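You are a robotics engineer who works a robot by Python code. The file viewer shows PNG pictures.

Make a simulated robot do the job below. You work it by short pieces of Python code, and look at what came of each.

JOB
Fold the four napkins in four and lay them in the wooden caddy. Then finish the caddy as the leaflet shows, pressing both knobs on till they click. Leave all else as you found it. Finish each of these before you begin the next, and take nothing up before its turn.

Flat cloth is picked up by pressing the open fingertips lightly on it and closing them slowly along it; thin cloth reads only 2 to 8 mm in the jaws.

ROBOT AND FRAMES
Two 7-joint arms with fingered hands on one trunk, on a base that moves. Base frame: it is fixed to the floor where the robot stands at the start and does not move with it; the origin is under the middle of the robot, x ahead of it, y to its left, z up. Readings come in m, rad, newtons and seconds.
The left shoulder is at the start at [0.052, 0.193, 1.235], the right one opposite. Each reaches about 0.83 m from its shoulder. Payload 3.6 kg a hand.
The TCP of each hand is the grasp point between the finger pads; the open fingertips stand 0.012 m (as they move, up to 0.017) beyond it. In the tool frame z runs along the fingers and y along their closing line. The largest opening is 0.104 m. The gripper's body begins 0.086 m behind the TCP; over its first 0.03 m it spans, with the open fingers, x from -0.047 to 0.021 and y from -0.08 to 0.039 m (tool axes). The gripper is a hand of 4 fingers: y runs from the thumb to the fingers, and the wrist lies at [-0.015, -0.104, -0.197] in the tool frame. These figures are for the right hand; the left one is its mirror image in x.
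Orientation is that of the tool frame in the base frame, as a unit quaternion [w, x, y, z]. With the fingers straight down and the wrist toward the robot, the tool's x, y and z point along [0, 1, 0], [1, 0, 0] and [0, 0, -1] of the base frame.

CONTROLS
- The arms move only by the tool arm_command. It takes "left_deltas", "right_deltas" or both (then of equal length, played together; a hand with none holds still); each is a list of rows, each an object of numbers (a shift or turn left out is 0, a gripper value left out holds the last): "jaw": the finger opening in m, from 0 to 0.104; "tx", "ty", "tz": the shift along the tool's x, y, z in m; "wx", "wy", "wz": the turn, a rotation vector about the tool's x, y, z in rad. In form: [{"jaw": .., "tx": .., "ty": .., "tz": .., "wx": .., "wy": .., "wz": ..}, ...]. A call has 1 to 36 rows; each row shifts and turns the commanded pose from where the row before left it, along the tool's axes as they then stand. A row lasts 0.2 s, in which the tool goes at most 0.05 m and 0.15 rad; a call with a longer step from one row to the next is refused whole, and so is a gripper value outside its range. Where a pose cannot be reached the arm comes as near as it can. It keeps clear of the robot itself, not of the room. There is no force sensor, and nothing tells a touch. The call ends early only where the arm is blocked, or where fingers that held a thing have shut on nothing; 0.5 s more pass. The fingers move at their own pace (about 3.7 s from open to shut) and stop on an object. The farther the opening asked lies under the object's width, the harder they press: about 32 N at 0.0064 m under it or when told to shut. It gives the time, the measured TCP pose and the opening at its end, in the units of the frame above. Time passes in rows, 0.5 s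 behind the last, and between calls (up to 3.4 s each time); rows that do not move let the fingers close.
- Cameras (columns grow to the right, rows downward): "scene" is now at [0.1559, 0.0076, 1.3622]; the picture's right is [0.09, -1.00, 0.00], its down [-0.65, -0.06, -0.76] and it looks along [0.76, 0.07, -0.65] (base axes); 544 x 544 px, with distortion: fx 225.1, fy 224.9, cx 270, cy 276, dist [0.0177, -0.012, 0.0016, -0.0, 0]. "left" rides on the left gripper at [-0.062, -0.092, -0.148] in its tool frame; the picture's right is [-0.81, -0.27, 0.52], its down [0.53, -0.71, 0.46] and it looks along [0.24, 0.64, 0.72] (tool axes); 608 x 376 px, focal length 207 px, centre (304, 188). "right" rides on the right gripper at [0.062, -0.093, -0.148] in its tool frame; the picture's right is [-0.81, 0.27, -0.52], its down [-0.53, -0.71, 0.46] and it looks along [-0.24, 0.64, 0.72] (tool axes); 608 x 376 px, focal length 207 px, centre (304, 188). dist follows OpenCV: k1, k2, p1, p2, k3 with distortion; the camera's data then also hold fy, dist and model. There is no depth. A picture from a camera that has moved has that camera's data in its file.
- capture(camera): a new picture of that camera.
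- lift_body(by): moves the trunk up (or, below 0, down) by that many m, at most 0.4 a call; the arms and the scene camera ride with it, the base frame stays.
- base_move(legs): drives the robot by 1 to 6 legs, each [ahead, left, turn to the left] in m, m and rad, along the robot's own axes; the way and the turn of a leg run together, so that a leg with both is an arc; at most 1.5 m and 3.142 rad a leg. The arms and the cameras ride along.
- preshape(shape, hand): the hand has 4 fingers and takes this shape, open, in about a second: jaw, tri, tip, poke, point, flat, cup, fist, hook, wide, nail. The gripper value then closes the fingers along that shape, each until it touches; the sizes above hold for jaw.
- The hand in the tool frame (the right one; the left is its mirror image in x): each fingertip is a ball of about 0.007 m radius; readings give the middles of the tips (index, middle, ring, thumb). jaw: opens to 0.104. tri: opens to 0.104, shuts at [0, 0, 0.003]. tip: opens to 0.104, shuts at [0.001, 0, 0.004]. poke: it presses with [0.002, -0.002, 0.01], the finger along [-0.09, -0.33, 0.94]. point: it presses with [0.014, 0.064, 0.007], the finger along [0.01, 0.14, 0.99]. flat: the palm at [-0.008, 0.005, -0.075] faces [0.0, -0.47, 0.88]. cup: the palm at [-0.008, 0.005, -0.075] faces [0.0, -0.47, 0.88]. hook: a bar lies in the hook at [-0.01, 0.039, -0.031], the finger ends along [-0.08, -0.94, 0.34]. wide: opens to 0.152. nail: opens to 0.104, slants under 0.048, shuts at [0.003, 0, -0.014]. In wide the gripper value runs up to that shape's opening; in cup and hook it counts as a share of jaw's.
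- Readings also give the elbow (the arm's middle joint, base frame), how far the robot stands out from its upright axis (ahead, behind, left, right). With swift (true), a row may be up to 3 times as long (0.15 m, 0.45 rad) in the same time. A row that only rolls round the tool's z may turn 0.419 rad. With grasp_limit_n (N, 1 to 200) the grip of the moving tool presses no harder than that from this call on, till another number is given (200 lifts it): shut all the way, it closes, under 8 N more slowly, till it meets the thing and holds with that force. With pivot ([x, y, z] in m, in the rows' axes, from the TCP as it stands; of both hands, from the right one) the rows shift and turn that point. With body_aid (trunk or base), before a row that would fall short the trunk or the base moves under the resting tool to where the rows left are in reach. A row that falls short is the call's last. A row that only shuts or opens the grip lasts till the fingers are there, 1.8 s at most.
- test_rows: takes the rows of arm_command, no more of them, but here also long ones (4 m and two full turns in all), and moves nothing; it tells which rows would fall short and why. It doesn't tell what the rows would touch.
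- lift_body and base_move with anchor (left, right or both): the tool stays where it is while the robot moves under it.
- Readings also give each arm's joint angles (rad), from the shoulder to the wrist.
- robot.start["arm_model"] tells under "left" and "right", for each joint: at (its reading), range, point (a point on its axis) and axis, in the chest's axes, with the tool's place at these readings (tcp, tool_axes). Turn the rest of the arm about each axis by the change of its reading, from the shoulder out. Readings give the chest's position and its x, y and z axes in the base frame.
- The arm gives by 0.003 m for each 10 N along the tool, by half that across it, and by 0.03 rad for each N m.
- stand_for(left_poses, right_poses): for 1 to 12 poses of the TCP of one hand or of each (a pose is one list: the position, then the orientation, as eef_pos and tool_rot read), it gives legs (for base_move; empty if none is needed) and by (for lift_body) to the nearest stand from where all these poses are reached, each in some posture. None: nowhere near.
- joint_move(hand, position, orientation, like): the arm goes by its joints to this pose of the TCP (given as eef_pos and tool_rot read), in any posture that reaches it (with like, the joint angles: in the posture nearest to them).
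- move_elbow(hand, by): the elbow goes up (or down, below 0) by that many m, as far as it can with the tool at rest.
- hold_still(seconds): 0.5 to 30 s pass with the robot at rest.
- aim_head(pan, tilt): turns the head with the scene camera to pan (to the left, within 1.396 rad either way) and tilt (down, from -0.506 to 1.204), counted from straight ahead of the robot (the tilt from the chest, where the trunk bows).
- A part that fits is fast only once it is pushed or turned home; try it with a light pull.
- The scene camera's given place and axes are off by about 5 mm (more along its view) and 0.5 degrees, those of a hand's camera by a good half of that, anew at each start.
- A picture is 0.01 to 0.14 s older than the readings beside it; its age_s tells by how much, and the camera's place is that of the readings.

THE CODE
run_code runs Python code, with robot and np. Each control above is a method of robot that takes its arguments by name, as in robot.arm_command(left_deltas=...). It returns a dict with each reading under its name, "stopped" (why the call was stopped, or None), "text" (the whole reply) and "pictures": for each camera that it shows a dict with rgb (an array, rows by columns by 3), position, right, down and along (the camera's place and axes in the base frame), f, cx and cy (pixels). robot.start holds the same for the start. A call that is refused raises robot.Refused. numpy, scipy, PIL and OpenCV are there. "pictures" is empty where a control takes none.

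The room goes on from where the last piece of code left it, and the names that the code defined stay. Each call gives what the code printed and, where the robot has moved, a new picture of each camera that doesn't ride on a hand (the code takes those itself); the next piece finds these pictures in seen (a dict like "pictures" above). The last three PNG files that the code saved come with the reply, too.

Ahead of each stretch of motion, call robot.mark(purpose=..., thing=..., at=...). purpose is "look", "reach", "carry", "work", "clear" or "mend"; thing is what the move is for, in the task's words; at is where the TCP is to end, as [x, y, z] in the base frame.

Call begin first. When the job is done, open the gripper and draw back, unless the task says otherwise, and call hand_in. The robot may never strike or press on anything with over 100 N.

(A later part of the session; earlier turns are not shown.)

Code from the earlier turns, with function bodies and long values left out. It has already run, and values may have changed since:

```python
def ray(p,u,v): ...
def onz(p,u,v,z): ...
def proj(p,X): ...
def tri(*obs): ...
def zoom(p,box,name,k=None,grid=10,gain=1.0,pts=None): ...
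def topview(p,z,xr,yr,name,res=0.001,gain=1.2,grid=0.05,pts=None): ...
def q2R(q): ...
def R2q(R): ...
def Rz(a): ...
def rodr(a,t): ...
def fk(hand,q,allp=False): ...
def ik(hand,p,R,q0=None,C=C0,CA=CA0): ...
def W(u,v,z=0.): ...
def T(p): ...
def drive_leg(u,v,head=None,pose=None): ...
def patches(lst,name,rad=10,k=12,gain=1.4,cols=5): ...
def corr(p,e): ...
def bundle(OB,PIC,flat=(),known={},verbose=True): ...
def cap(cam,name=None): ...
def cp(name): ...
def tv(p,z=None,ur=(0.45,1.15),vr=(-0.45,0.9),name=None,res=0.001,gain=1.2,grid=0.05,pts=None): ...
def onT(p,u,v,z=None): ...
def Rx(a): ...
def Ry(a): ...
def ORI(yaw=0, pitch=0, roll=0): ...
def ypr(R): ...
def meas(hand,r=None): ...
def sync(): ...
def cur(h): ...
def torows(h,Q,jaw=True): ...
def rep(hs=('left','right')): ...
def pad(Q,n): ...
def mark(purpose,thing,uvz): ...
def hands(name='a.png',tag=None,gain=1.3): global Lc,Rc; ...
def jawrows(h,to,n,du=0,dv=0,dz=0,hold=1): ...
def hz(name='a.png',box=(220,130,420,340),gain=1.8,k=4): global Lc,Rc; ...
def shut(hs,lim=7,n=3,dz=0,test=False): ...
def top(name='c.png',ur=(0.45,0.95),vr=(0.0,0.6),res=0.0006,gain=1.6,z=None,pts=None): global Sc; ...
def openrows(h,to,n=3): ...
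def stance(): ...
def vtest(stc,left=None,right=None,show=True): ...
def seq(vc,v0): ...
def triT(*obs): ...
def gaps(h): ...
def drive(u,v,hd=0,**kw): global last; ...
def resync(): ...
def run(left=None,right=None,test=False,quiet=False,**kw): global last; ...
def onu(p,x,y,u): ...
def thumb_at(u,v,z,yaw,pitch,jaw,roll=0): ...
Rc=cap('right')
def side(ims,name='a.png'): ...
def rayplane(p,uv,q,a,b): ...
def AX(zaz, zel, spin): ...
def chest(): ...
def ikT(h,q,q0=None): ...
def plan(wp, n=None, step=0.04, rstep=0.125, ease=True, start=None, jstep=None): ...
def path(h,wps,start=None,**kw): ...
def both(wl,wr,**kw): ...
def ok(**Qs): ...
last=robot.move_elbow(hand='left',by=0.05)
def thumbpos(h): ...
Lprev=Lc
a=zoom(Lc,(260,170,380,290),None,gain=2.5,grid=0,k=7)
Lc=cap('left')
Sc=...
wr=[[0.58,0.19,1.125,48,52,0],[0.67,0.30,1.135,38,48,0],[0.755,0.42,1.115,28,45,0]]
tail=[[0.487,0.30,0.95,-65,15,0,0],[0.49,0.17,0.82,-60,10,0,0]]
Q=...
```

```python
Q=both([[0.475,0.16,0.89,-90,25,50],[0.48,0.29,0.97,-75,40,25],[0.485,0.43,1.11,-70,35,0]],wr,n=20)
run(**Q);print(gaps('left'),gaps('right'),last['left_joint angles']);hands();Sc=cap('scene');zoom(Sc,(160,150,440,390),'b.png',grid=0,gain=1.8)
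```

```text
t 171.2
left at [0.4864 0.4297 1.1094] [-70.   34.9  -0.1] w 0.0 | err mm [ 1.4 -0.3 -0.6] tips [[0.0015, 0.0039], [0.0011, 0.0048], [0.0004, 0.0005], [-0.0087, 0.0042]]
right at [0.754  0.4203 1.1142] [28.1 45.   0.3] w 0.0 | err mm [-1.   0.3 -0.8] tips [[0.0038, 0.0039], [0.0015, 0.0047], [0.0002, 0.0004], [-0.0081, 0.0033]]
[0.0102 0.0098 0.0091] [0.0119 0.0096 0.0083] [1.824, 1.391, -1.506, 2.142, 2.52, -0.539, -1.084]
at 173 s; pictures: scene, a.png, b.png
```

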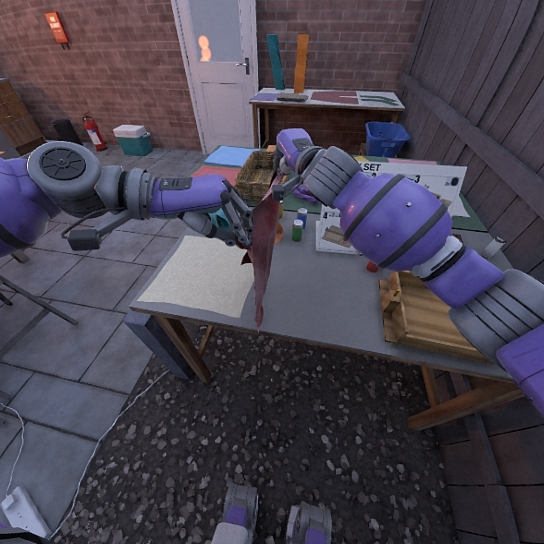

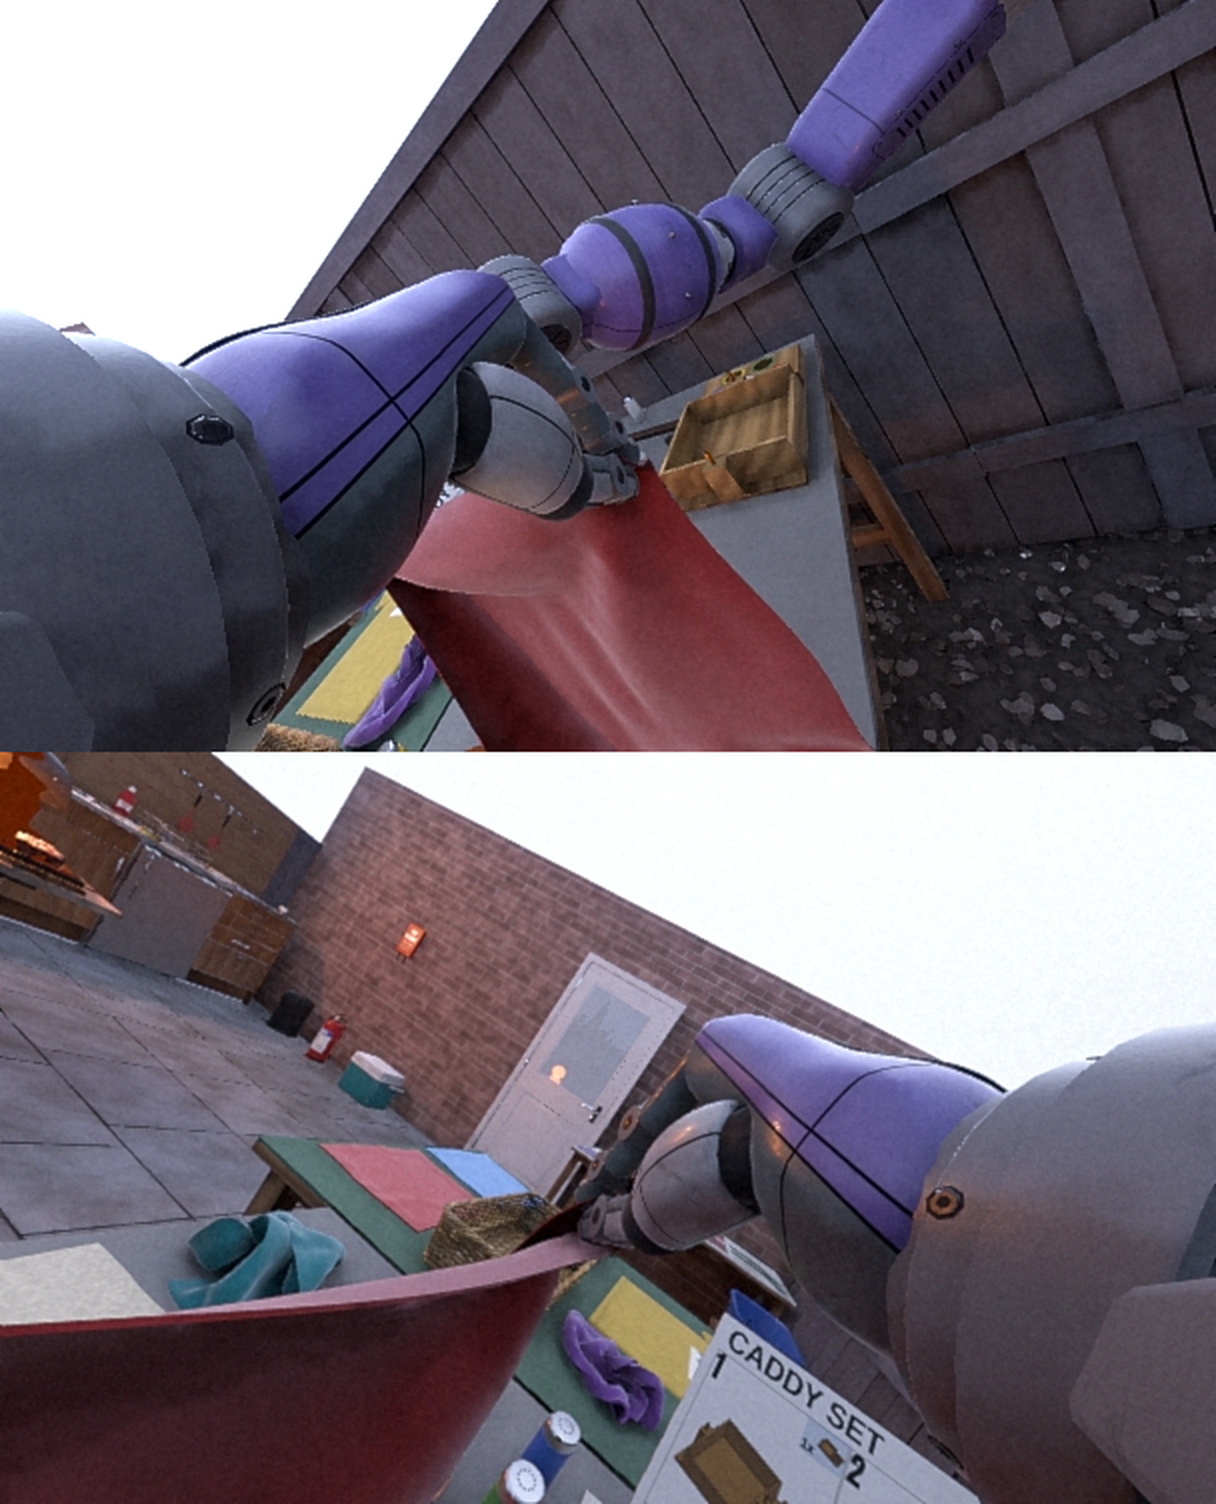

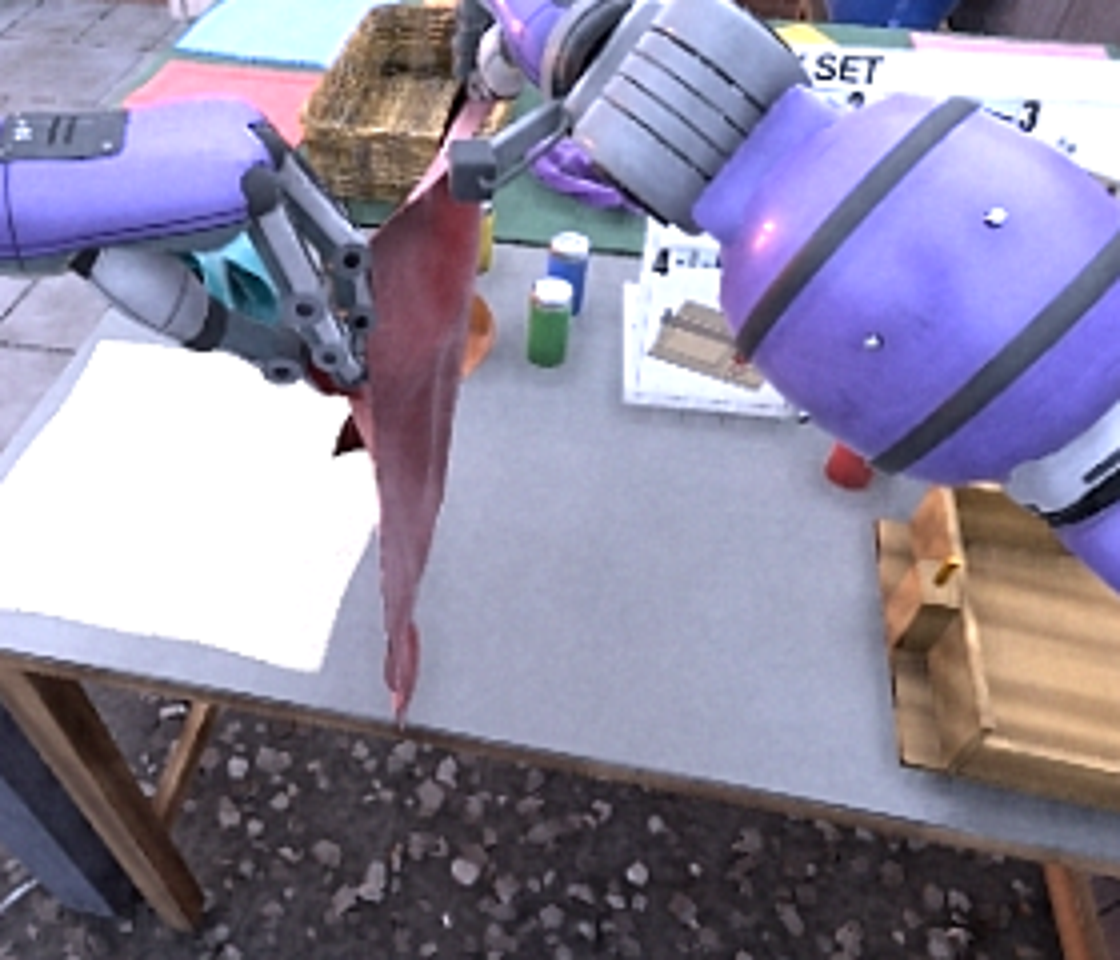

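```python
print([onT(Sc,260,332,z) for z in (0.80,0.81,0.82)],[onT(Sc,243.5,264,z) for z in (0.80,0.82,0.85)])
Q=both([[0.488,0.435,1.085,-70,33,0],[0.486,0.39,1.035,-68,30,0],[0.486,0.30,0.945,-65,22,0]],[[0.76,0.43,1.09,28,45,0],[0.758,0.385,1.04,27,42,0],[0.76,0.30,0.95,25,35,0]],n=12)
run(**Q);hands();top(ur=(0.40,0.90))
```

```text
[array([0.4854, 0.4158, 0.8   ]), array([0.4804, 0.4142, 0.81  ]), array([0.4754, 0.4127, 0.82  ])] [array([0.7195, 0.529 , 0.8   ]), array([0.701 , 0.5218, 0.82  ]), array([0.6732, 0.5109, 0.85  ])]
t 178.7
left at [0.4876 0.2993 0.9456] [-65.1  22.3  -0.1] w 0.0 | err mm [ 1.6 -0.7  0.6] tips [[0.0021, 0.0043], [0.0011, 0.0048], [0.0022, 0.0009], [-0.0087, 0.0042]]
right at [0.7593 0.2993 0.9495] [24.8 34.9  0. ] w 0.0 | err mm [-0.7 -0.7 -0.5] tips [[0.0032, 0.0038], [0.0015, 0.0047], [0.0002, 0.0004], [-0.0081, 0.0033]]
at 179 s; pictures: scene, a.png, c.png
```

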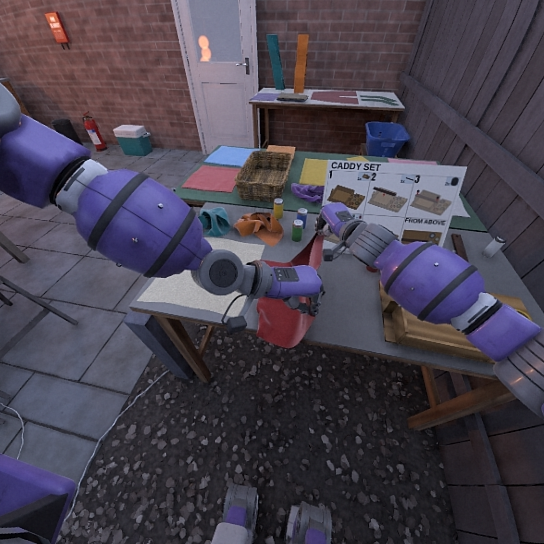

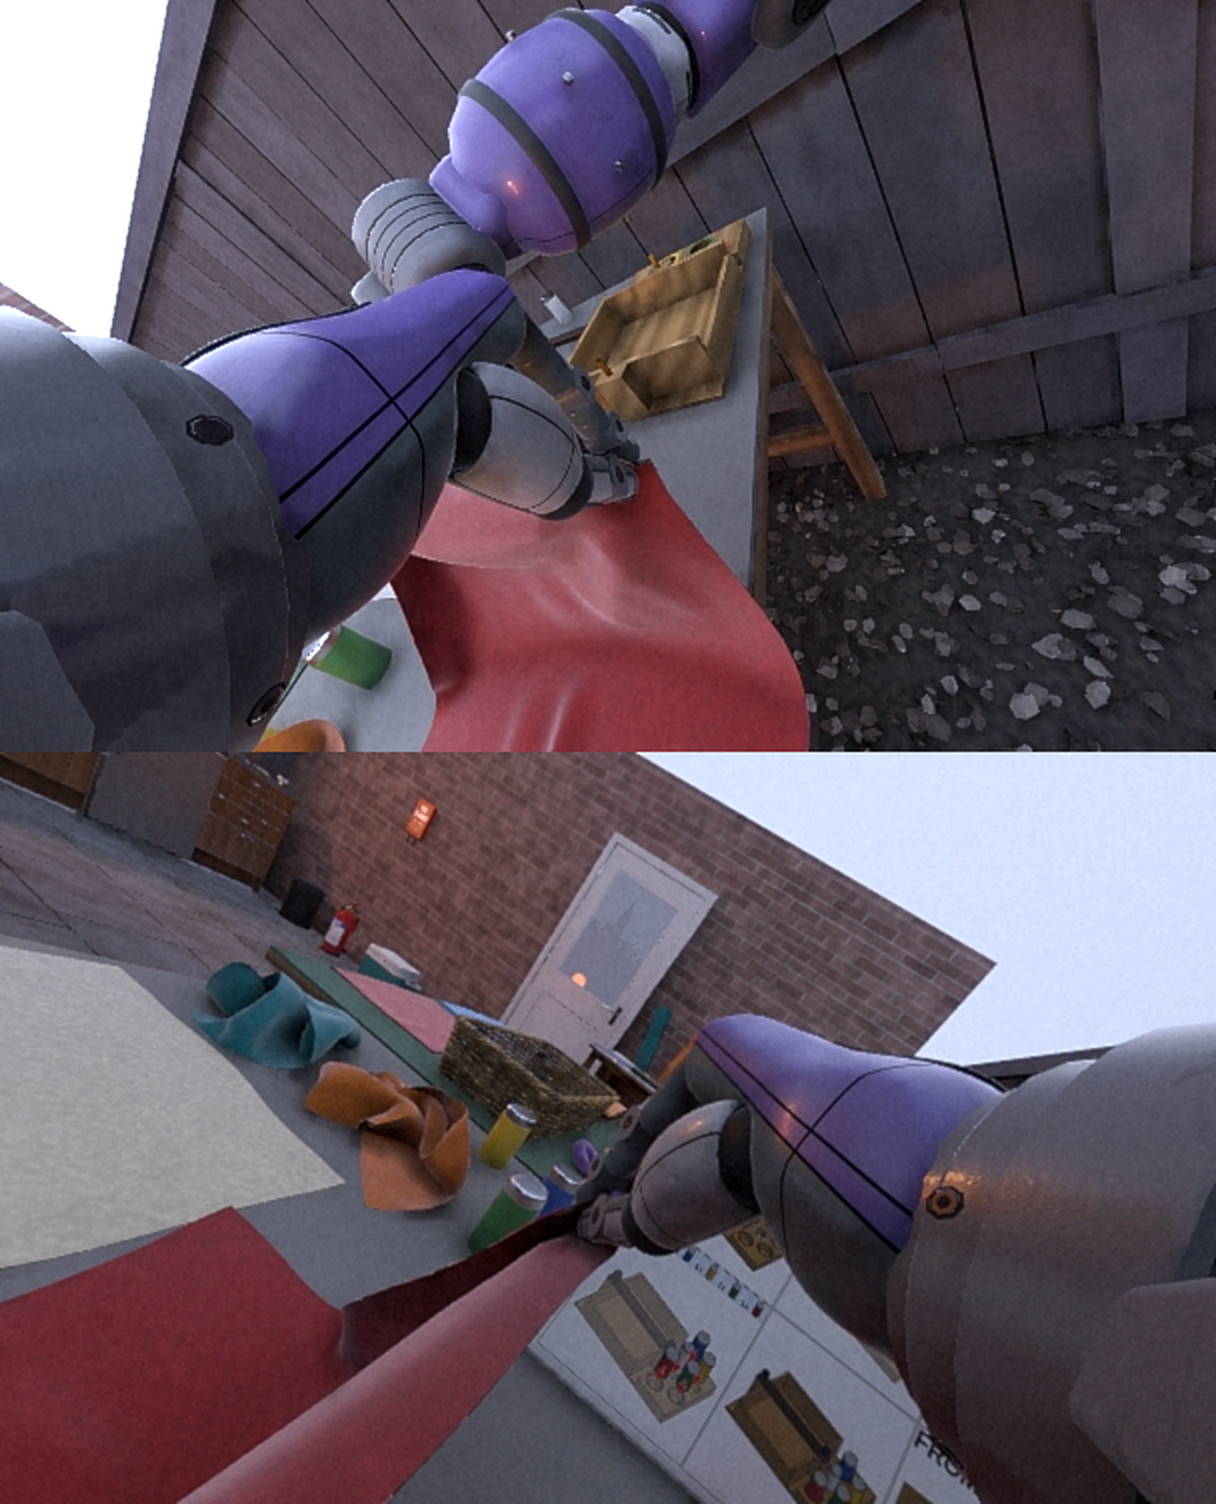

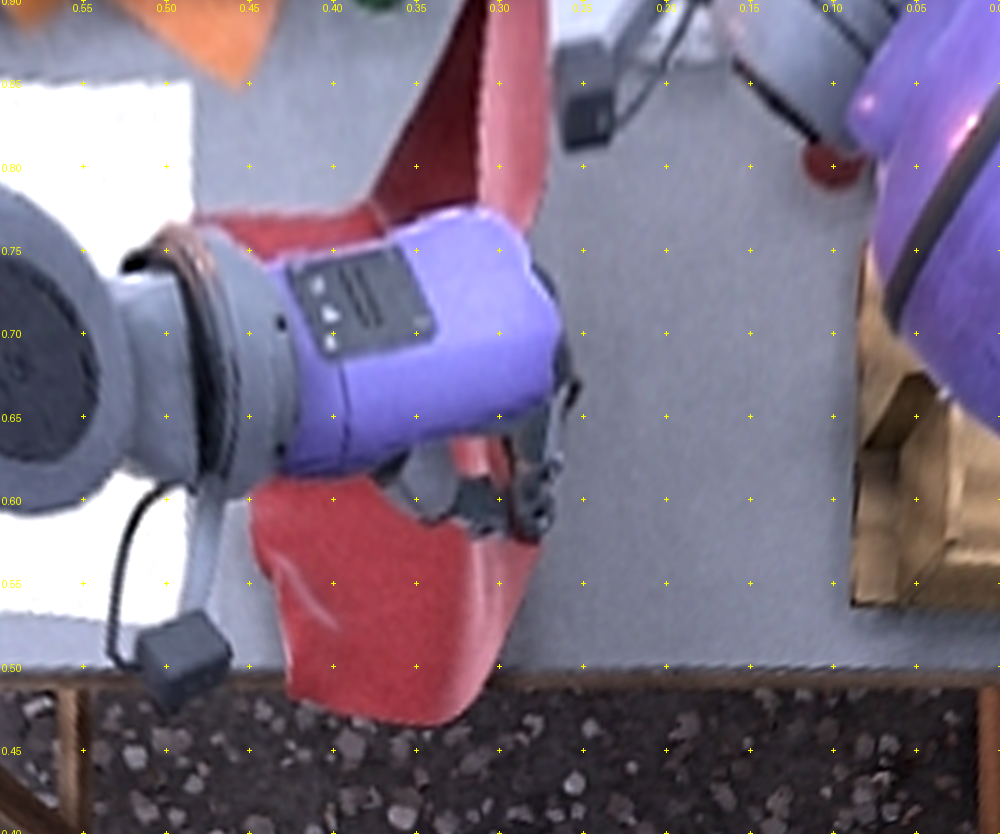

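```python
mark('work','red napkin',[0.772,0.215,0.935])
Q=both([[0.497,0.24,0.935,-65,22,0]],[[0.772,0.215,0.935,22,33,0]],n=6)
run(**Q);hands();top(ur=(0.40,0.90));tv(Rc,ur=(0.5,0.9),vr=(0.1,0.6),res=0.0006,name='b.png',gain=1.8)
```

```text
t 180.6
left at [0.4995 0.2392 0.9346] [-65.1  22.2  -0.1] w 0.0 | err mm [ 2.5 -0.8 -0.4] tips [[0.0021, 0.0043], [0.0011, 0.0048], [0.0031, 0.0017], [-0.0087, 0.0042]]
right at [0.7708 0.2153 0.9341] [22.  32.8  0.4] w 0.0 | err mm [-1.2  0.3 -0.9] tips [[0.0032, 0.0038], [0.002, 0.0042], [0.0002, 0.0004], [-0.0084, 0.0039]]
at 181 s; pictures: scene, a.png, c.png, b.png
```

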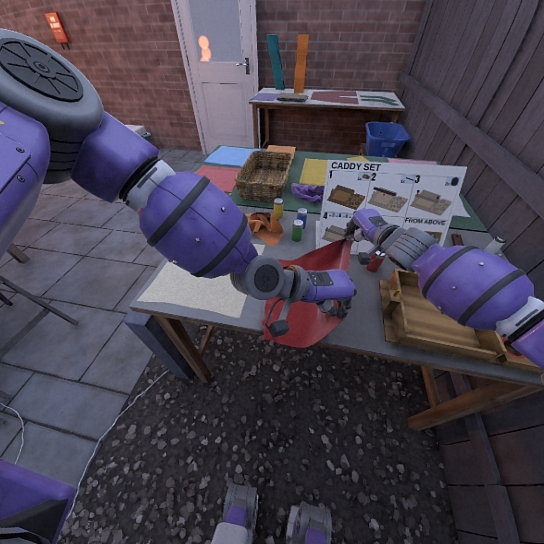

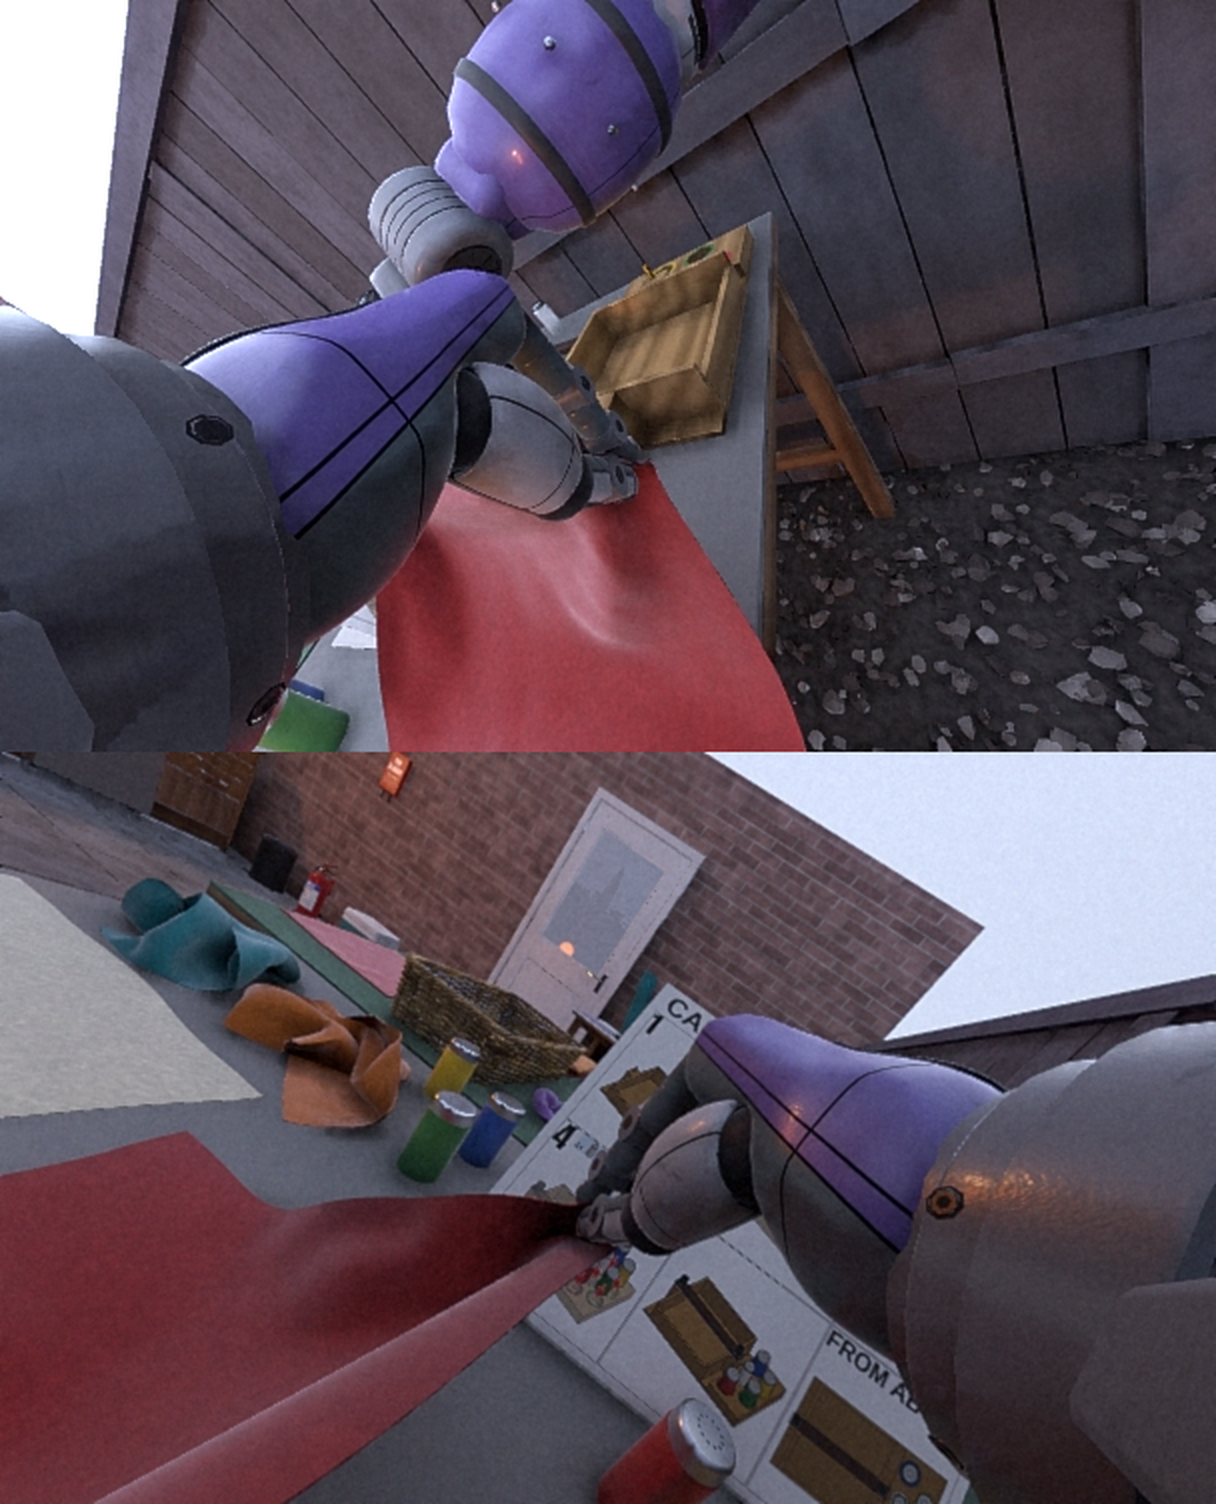

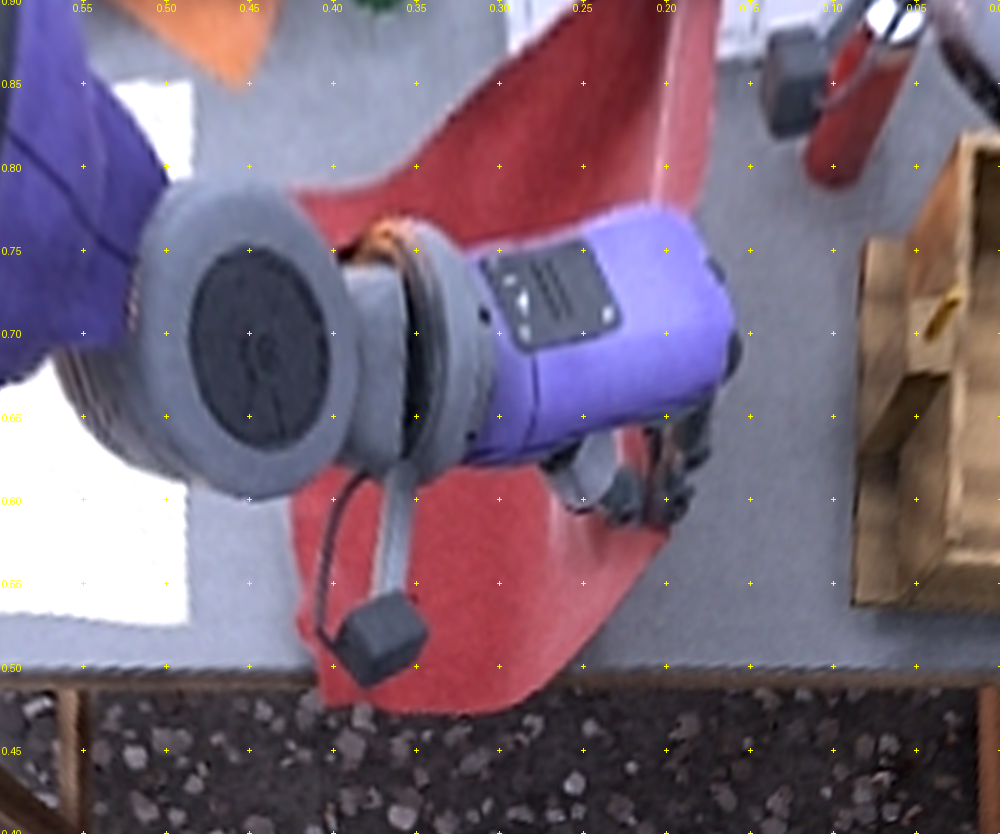

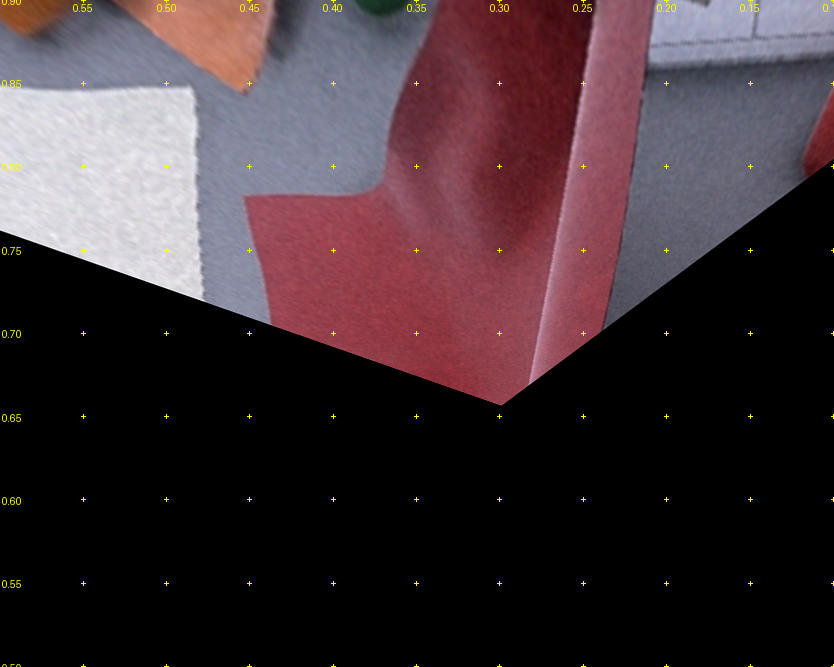

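```python
def vplan(stc,wl,wr):
    cl,cr=cur('left'),cur('right')
    return vtest(stc,left=[cl]+[list(w)+[0] for w in wl],right=[cr]+[list(w)+[0] for w in wr])
for stc in ([0.068,0.30,0],[0.14,0.36,0],[0.16,0.40,0],[0.16,0.32,15]):
  for ry,lp in ((15,45),(-5,45),(-20,50)):
    wl=[[0.492,0.27,0.925,-68,30,0],[0.492,0.335,0.875,-72,40,0],[0.492,0.39,0.818,-75,lp,0]]
    wr=[[0.765,0.30,0.925,12,28,0],[0.763,0.375,0.875,ry/2+5,25,0],[0.762,0.434,0.82,ry,22,0]]
    print(stc,ry,end=' ');vplan(stc,wl,wr)
```

```text
[0.068, 0.3, 0] 15 right hand would fall short: row 4 (row 4: joint 2 at its end (1 is at the shoulder); short by 0.015 m and 0.017 rad; the last pose is in reach with the trunk moved by -0.1 m; with body_aid the robot looks for a place from which the rows are in reach)
[0.068, 0.3, 0] -5 right hand would fall short: row 4 (row 4: joint 2 at its end (1 is at the shoulder); short by 0.037 m and 0.07 rad; the last pose is in reach with the trunk moved by -0.15 m; with body_aid the robot looks for a place from which the rows are in reach)
[0.068, 0.3, 0] -20 right hand would fall short: row 4 (row 4: joint 2 at its end (1 is at the shoulder); short by 0.056 m and 0.192 rad; the last pose is in reach with the trunk moved by -0.15 m; with body_aid the robot looks for a place from which the rows are in reach)
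[0.14, 0.36, 0] 15 every row is in reach
[0.14, 0.36, 0] -5 every row is in reach
[0.14, 0.36, 0] -20 every row is in reach
[0.16, 0.4, 0] 15 every row is in reach
[0.16, 0.4, 0] -5 every row is in reach
[0.16, 0.4, 0] -20 every row is in reach
[0.16, 0.32, 15] 15 every row is in reach
[0.16, 0.32, 15] -5 every row is in reach
[0.16, 0.32, 15] -20 every row is in reach
at 181 s; pictures: scene
```

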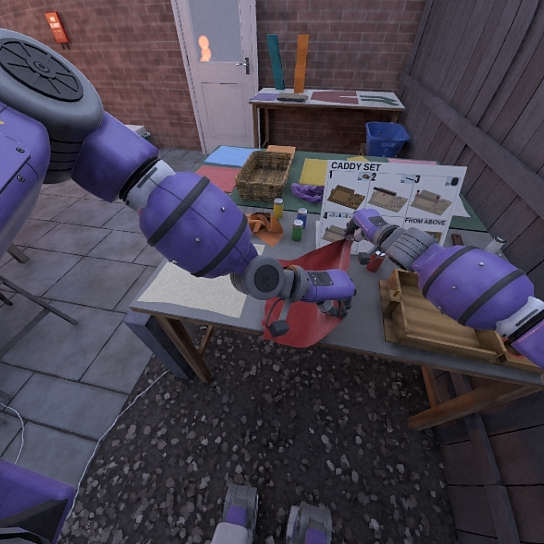

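```python
import inspect
print(cur('left'),cur('right'),stance())
print(gaps('left'),gaps('right'))
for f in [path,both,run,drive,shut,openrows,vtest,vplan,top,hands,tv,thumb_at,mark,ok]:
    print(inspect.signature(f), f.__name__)
top(); hands()
```

```text
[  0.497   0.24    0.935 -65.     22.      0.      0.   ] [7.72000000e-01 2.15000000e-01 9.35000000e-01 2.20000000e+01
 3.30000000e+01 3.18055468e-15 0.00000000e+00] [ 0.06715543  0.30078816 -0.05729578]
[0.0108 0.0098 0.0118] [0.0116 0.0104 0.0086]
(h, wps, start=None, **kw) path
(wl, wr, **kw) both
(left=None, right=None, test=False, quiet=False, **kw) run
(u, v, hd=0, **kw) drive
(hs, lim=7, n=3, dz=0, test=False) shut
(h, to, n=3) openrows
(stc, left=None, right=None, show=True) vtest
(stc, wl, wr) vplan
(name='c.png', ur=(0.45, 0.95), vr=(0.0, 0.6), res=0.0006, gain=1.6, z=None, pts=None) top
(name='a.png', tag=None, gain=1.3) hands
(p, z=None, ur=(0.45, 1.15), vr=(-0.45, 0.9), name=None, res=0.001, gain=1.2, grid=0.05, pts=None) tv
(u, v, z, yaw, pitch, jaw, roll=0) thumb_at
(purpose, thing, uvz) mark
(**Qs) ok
at 181 s; pictures: c.png, a.png
```

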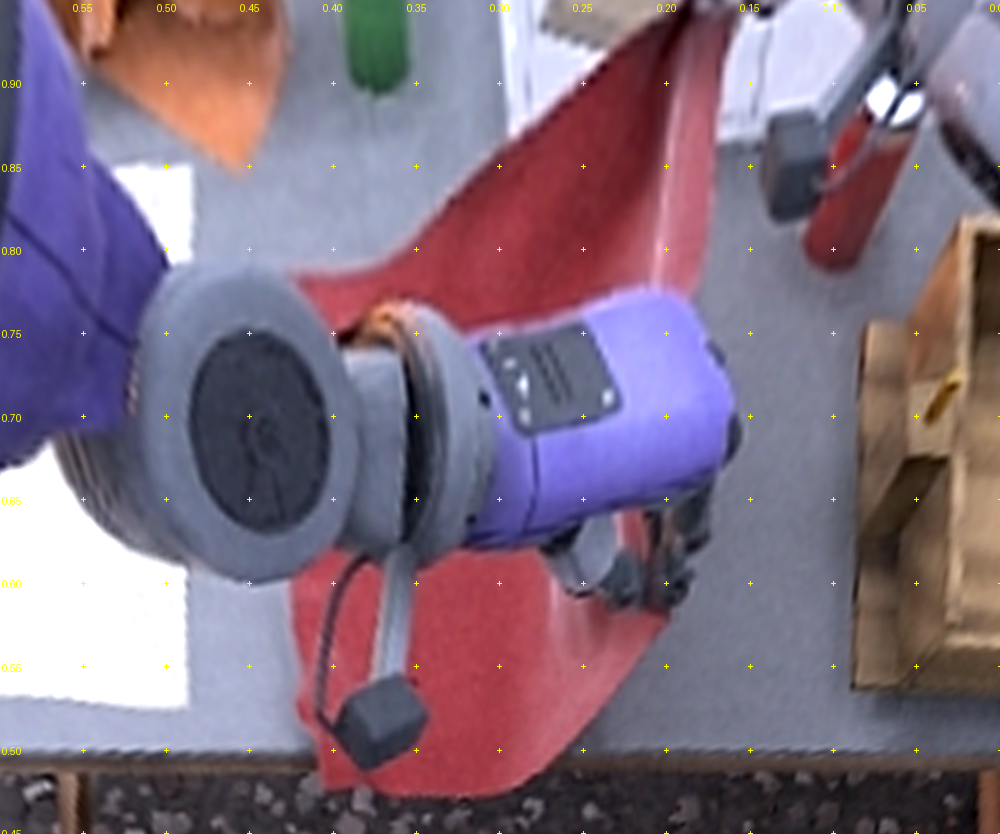

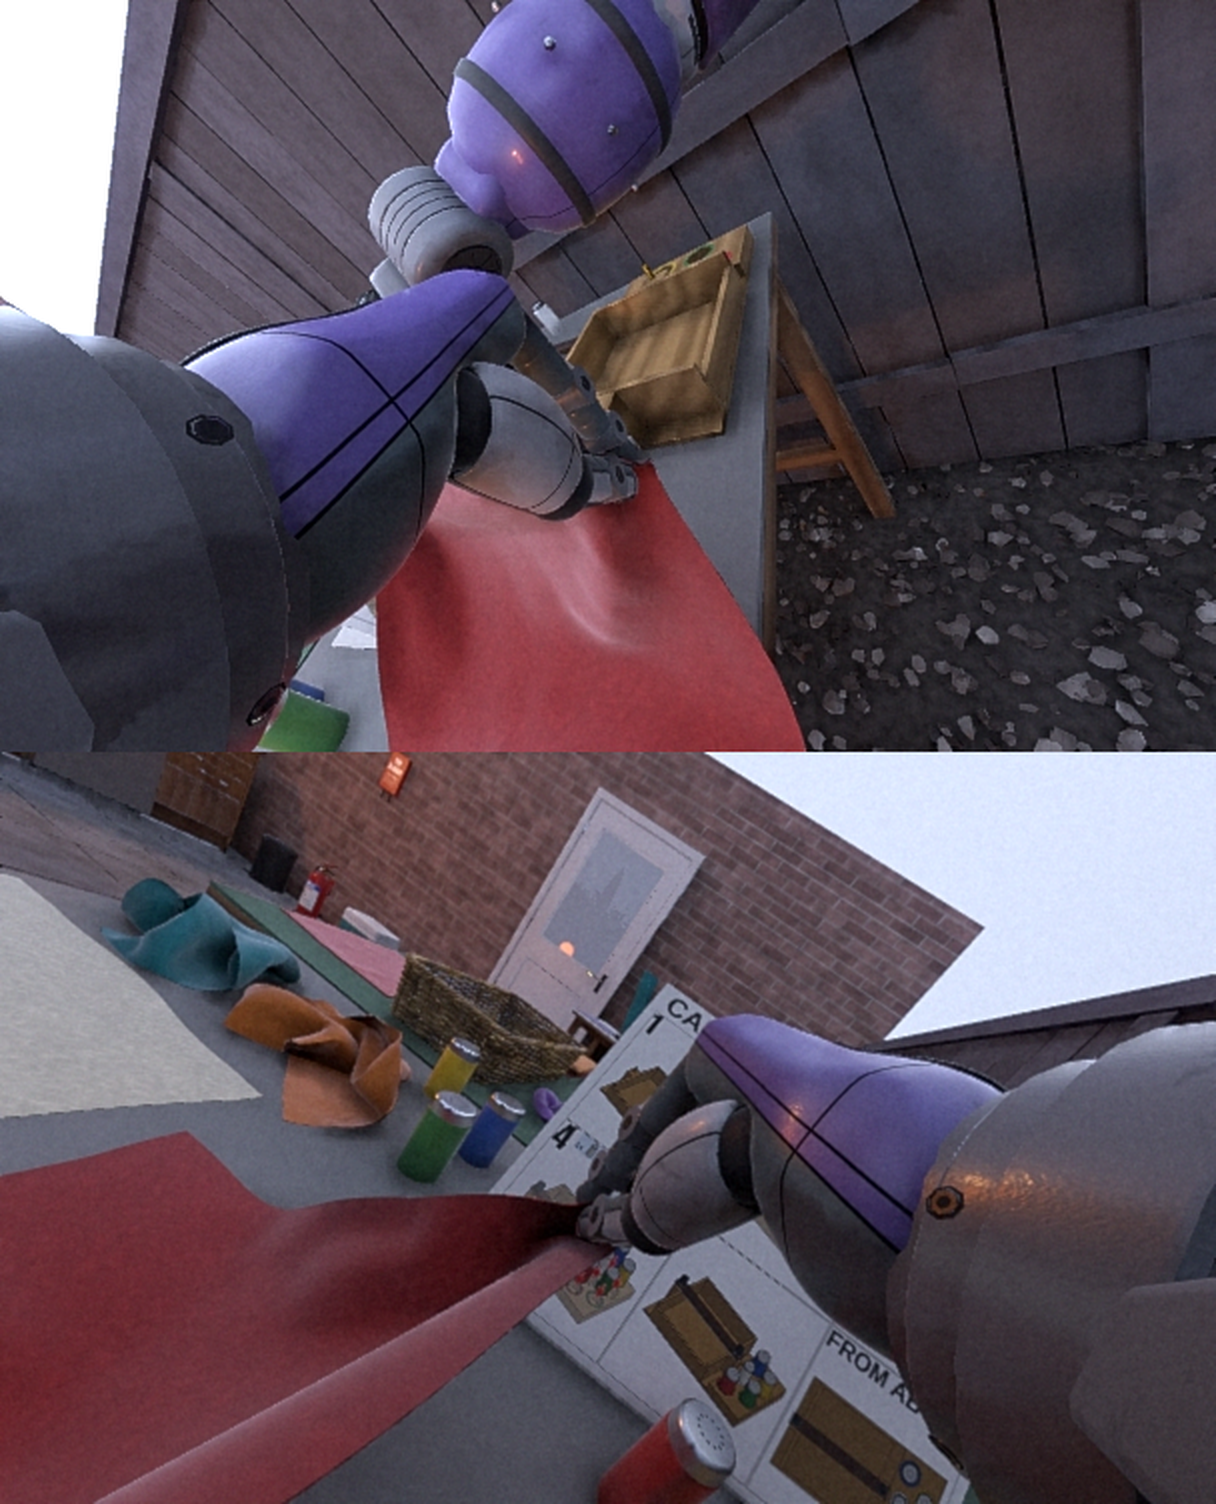

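```python
mark('work','red napkin',(0.492,0.39,0.818))
r=drive(0.14,0.36,0,anchor='both')
print(stance(),cur('left'),cur('right'),meas('left'),meas('right'))
wl=[[0.492,0.27,0.925,-68,30,0],[0.492,0.335,0.875,-72,40,0],[0.492,0.39,0.818,-75,50,0]]
wr=[[0.765,0.30,0.925,12,28,0],[0.763,0.375,0.875,-5,25,0],[0.762,0.434,0.82,-20,22,0]]
wl=[w+[None] for w in wl]; wr=[w+[None] for w in wr]
Q=both(wl,wr)
print(ok(**Q))
print(gaps('left'),gaps('right'))
top(); hands()
```

```text
stopped None stance [ 0.139  0.365 -0.172] t 183.5
[ 0.13934804  0.36542466 -0.17188734] [  0.49880386   0.23714292   0.9348     -65.05660945  22.27944736
  -0.11006406   0.        ] [ 0.77007142  0.21302322  0.9341     22.10873975 32.90682589  0.20455571
  0.        ] (array([0.4434, 0.3293, 0.9348]), array([[ 0.8082524 ,  0.54542001,  0.2219123 ],
       [ 0.5888335 , -0.7475171 , -0.30739761],
       [-0.00177757,  0.37912425, -0.92534407]])) (array([0.7142, 0.3582, 0.9341]), array([[-0.55036967,  0.70185584,  0.45220749],
       [ 0.83491571,  0.46070732,  0.3011055 ],
       [ 0.00299735,  0.54327447, -0.8395498 ]]))
True
[0.0108 0.0098 0.0118] [0.0116 0.0104 0.0086]
at 184 s; pictures: scene, c.png, a.png
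```

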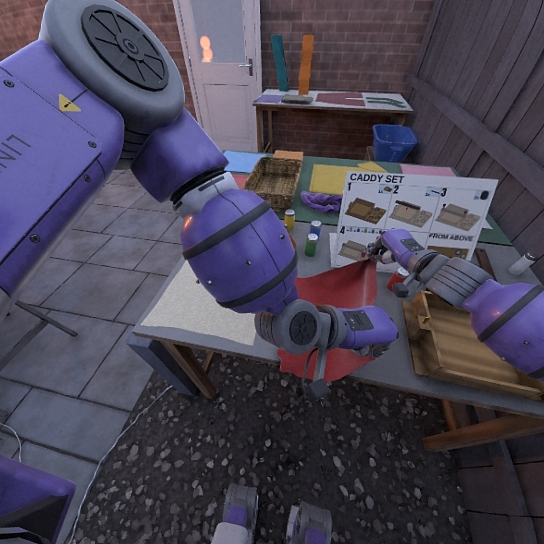

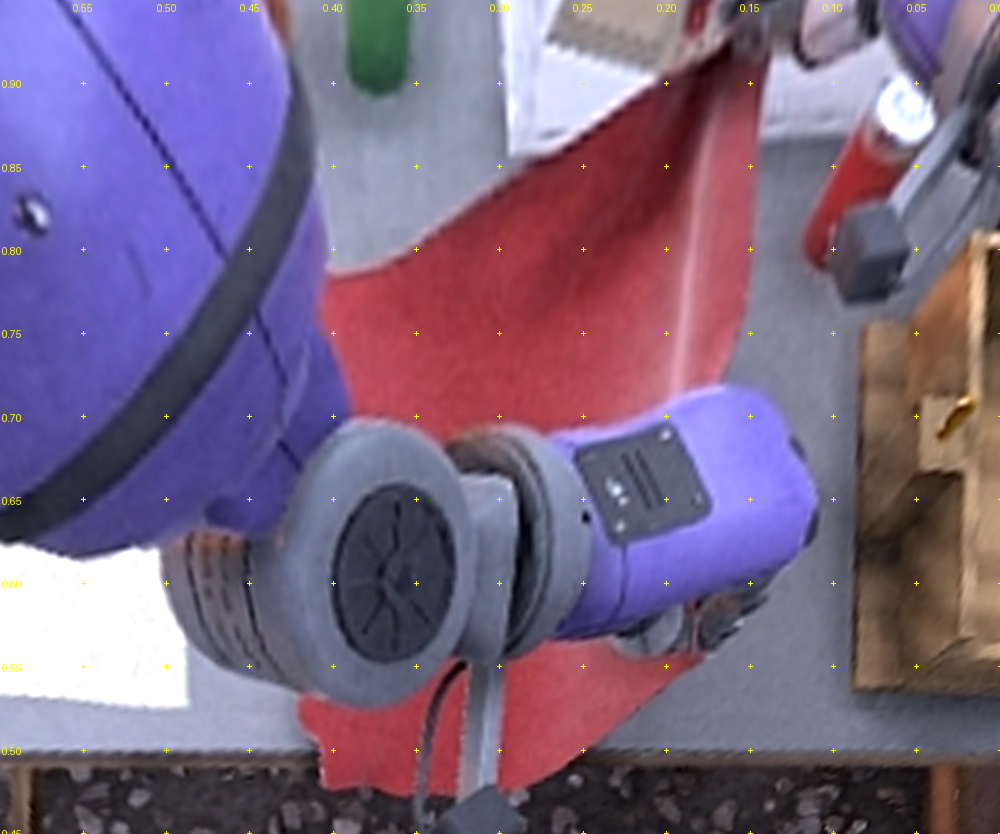

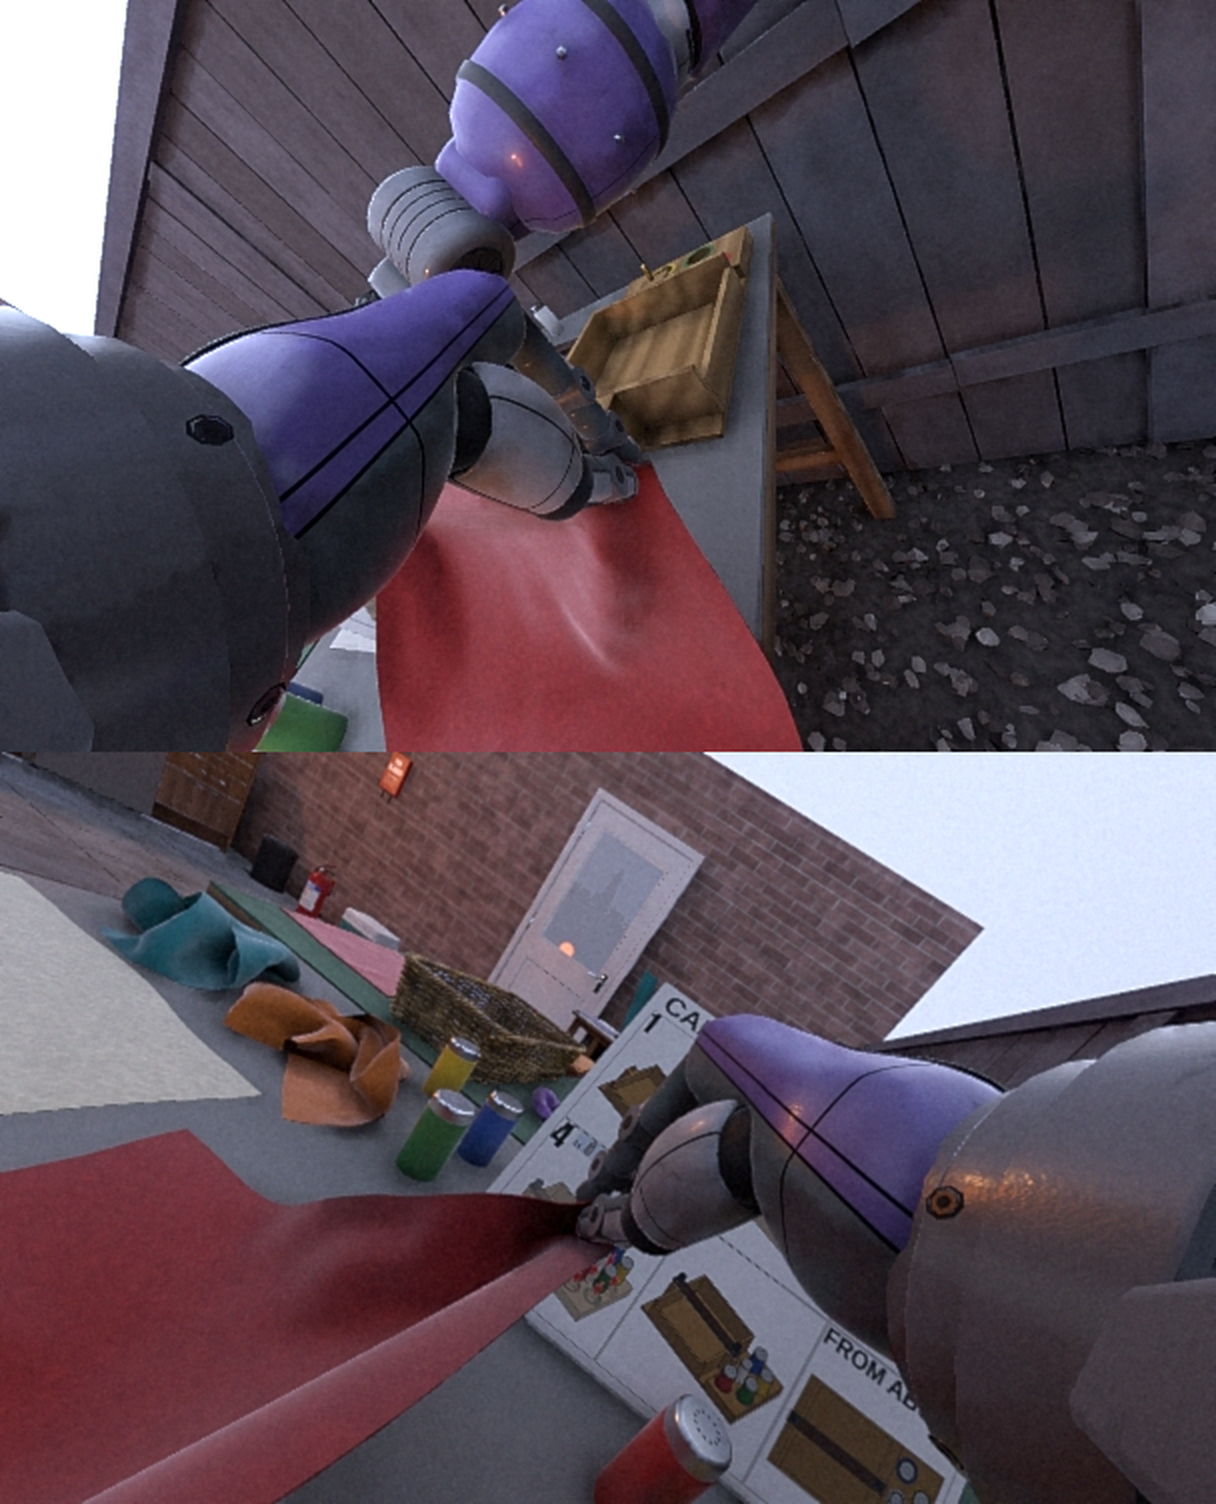

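```python
r=run(**Q)
print(gaps('left'),gaps('right'))
top(); hands()
```

```text
t 185.7
left at [0.4914 0.3903 0.8182] [-74.8  50.   -0.2] w 0.0 | err mm [-0.6  0.3  0.2] tips [[0.0007, 0.0032], [0.0011, 0.0048], [0.0003, 0.0002], [-0.0087, 0.0042]]
right at [0.7625 0.4349 0.8205] [-19.9  22.4   0.1] w 0.0 | err mm [0.5 0.9 0.5] tips [[0.0027, 0.0034], [0.002, 0.0042], [0.0002, 0.0004], [-0.0072, 0.0048]]
[0.0094 0.0098 0.009 ] [0.0099 0.0092 0.0074]
at 186 s; pictures: scene, c.png, a.png
```

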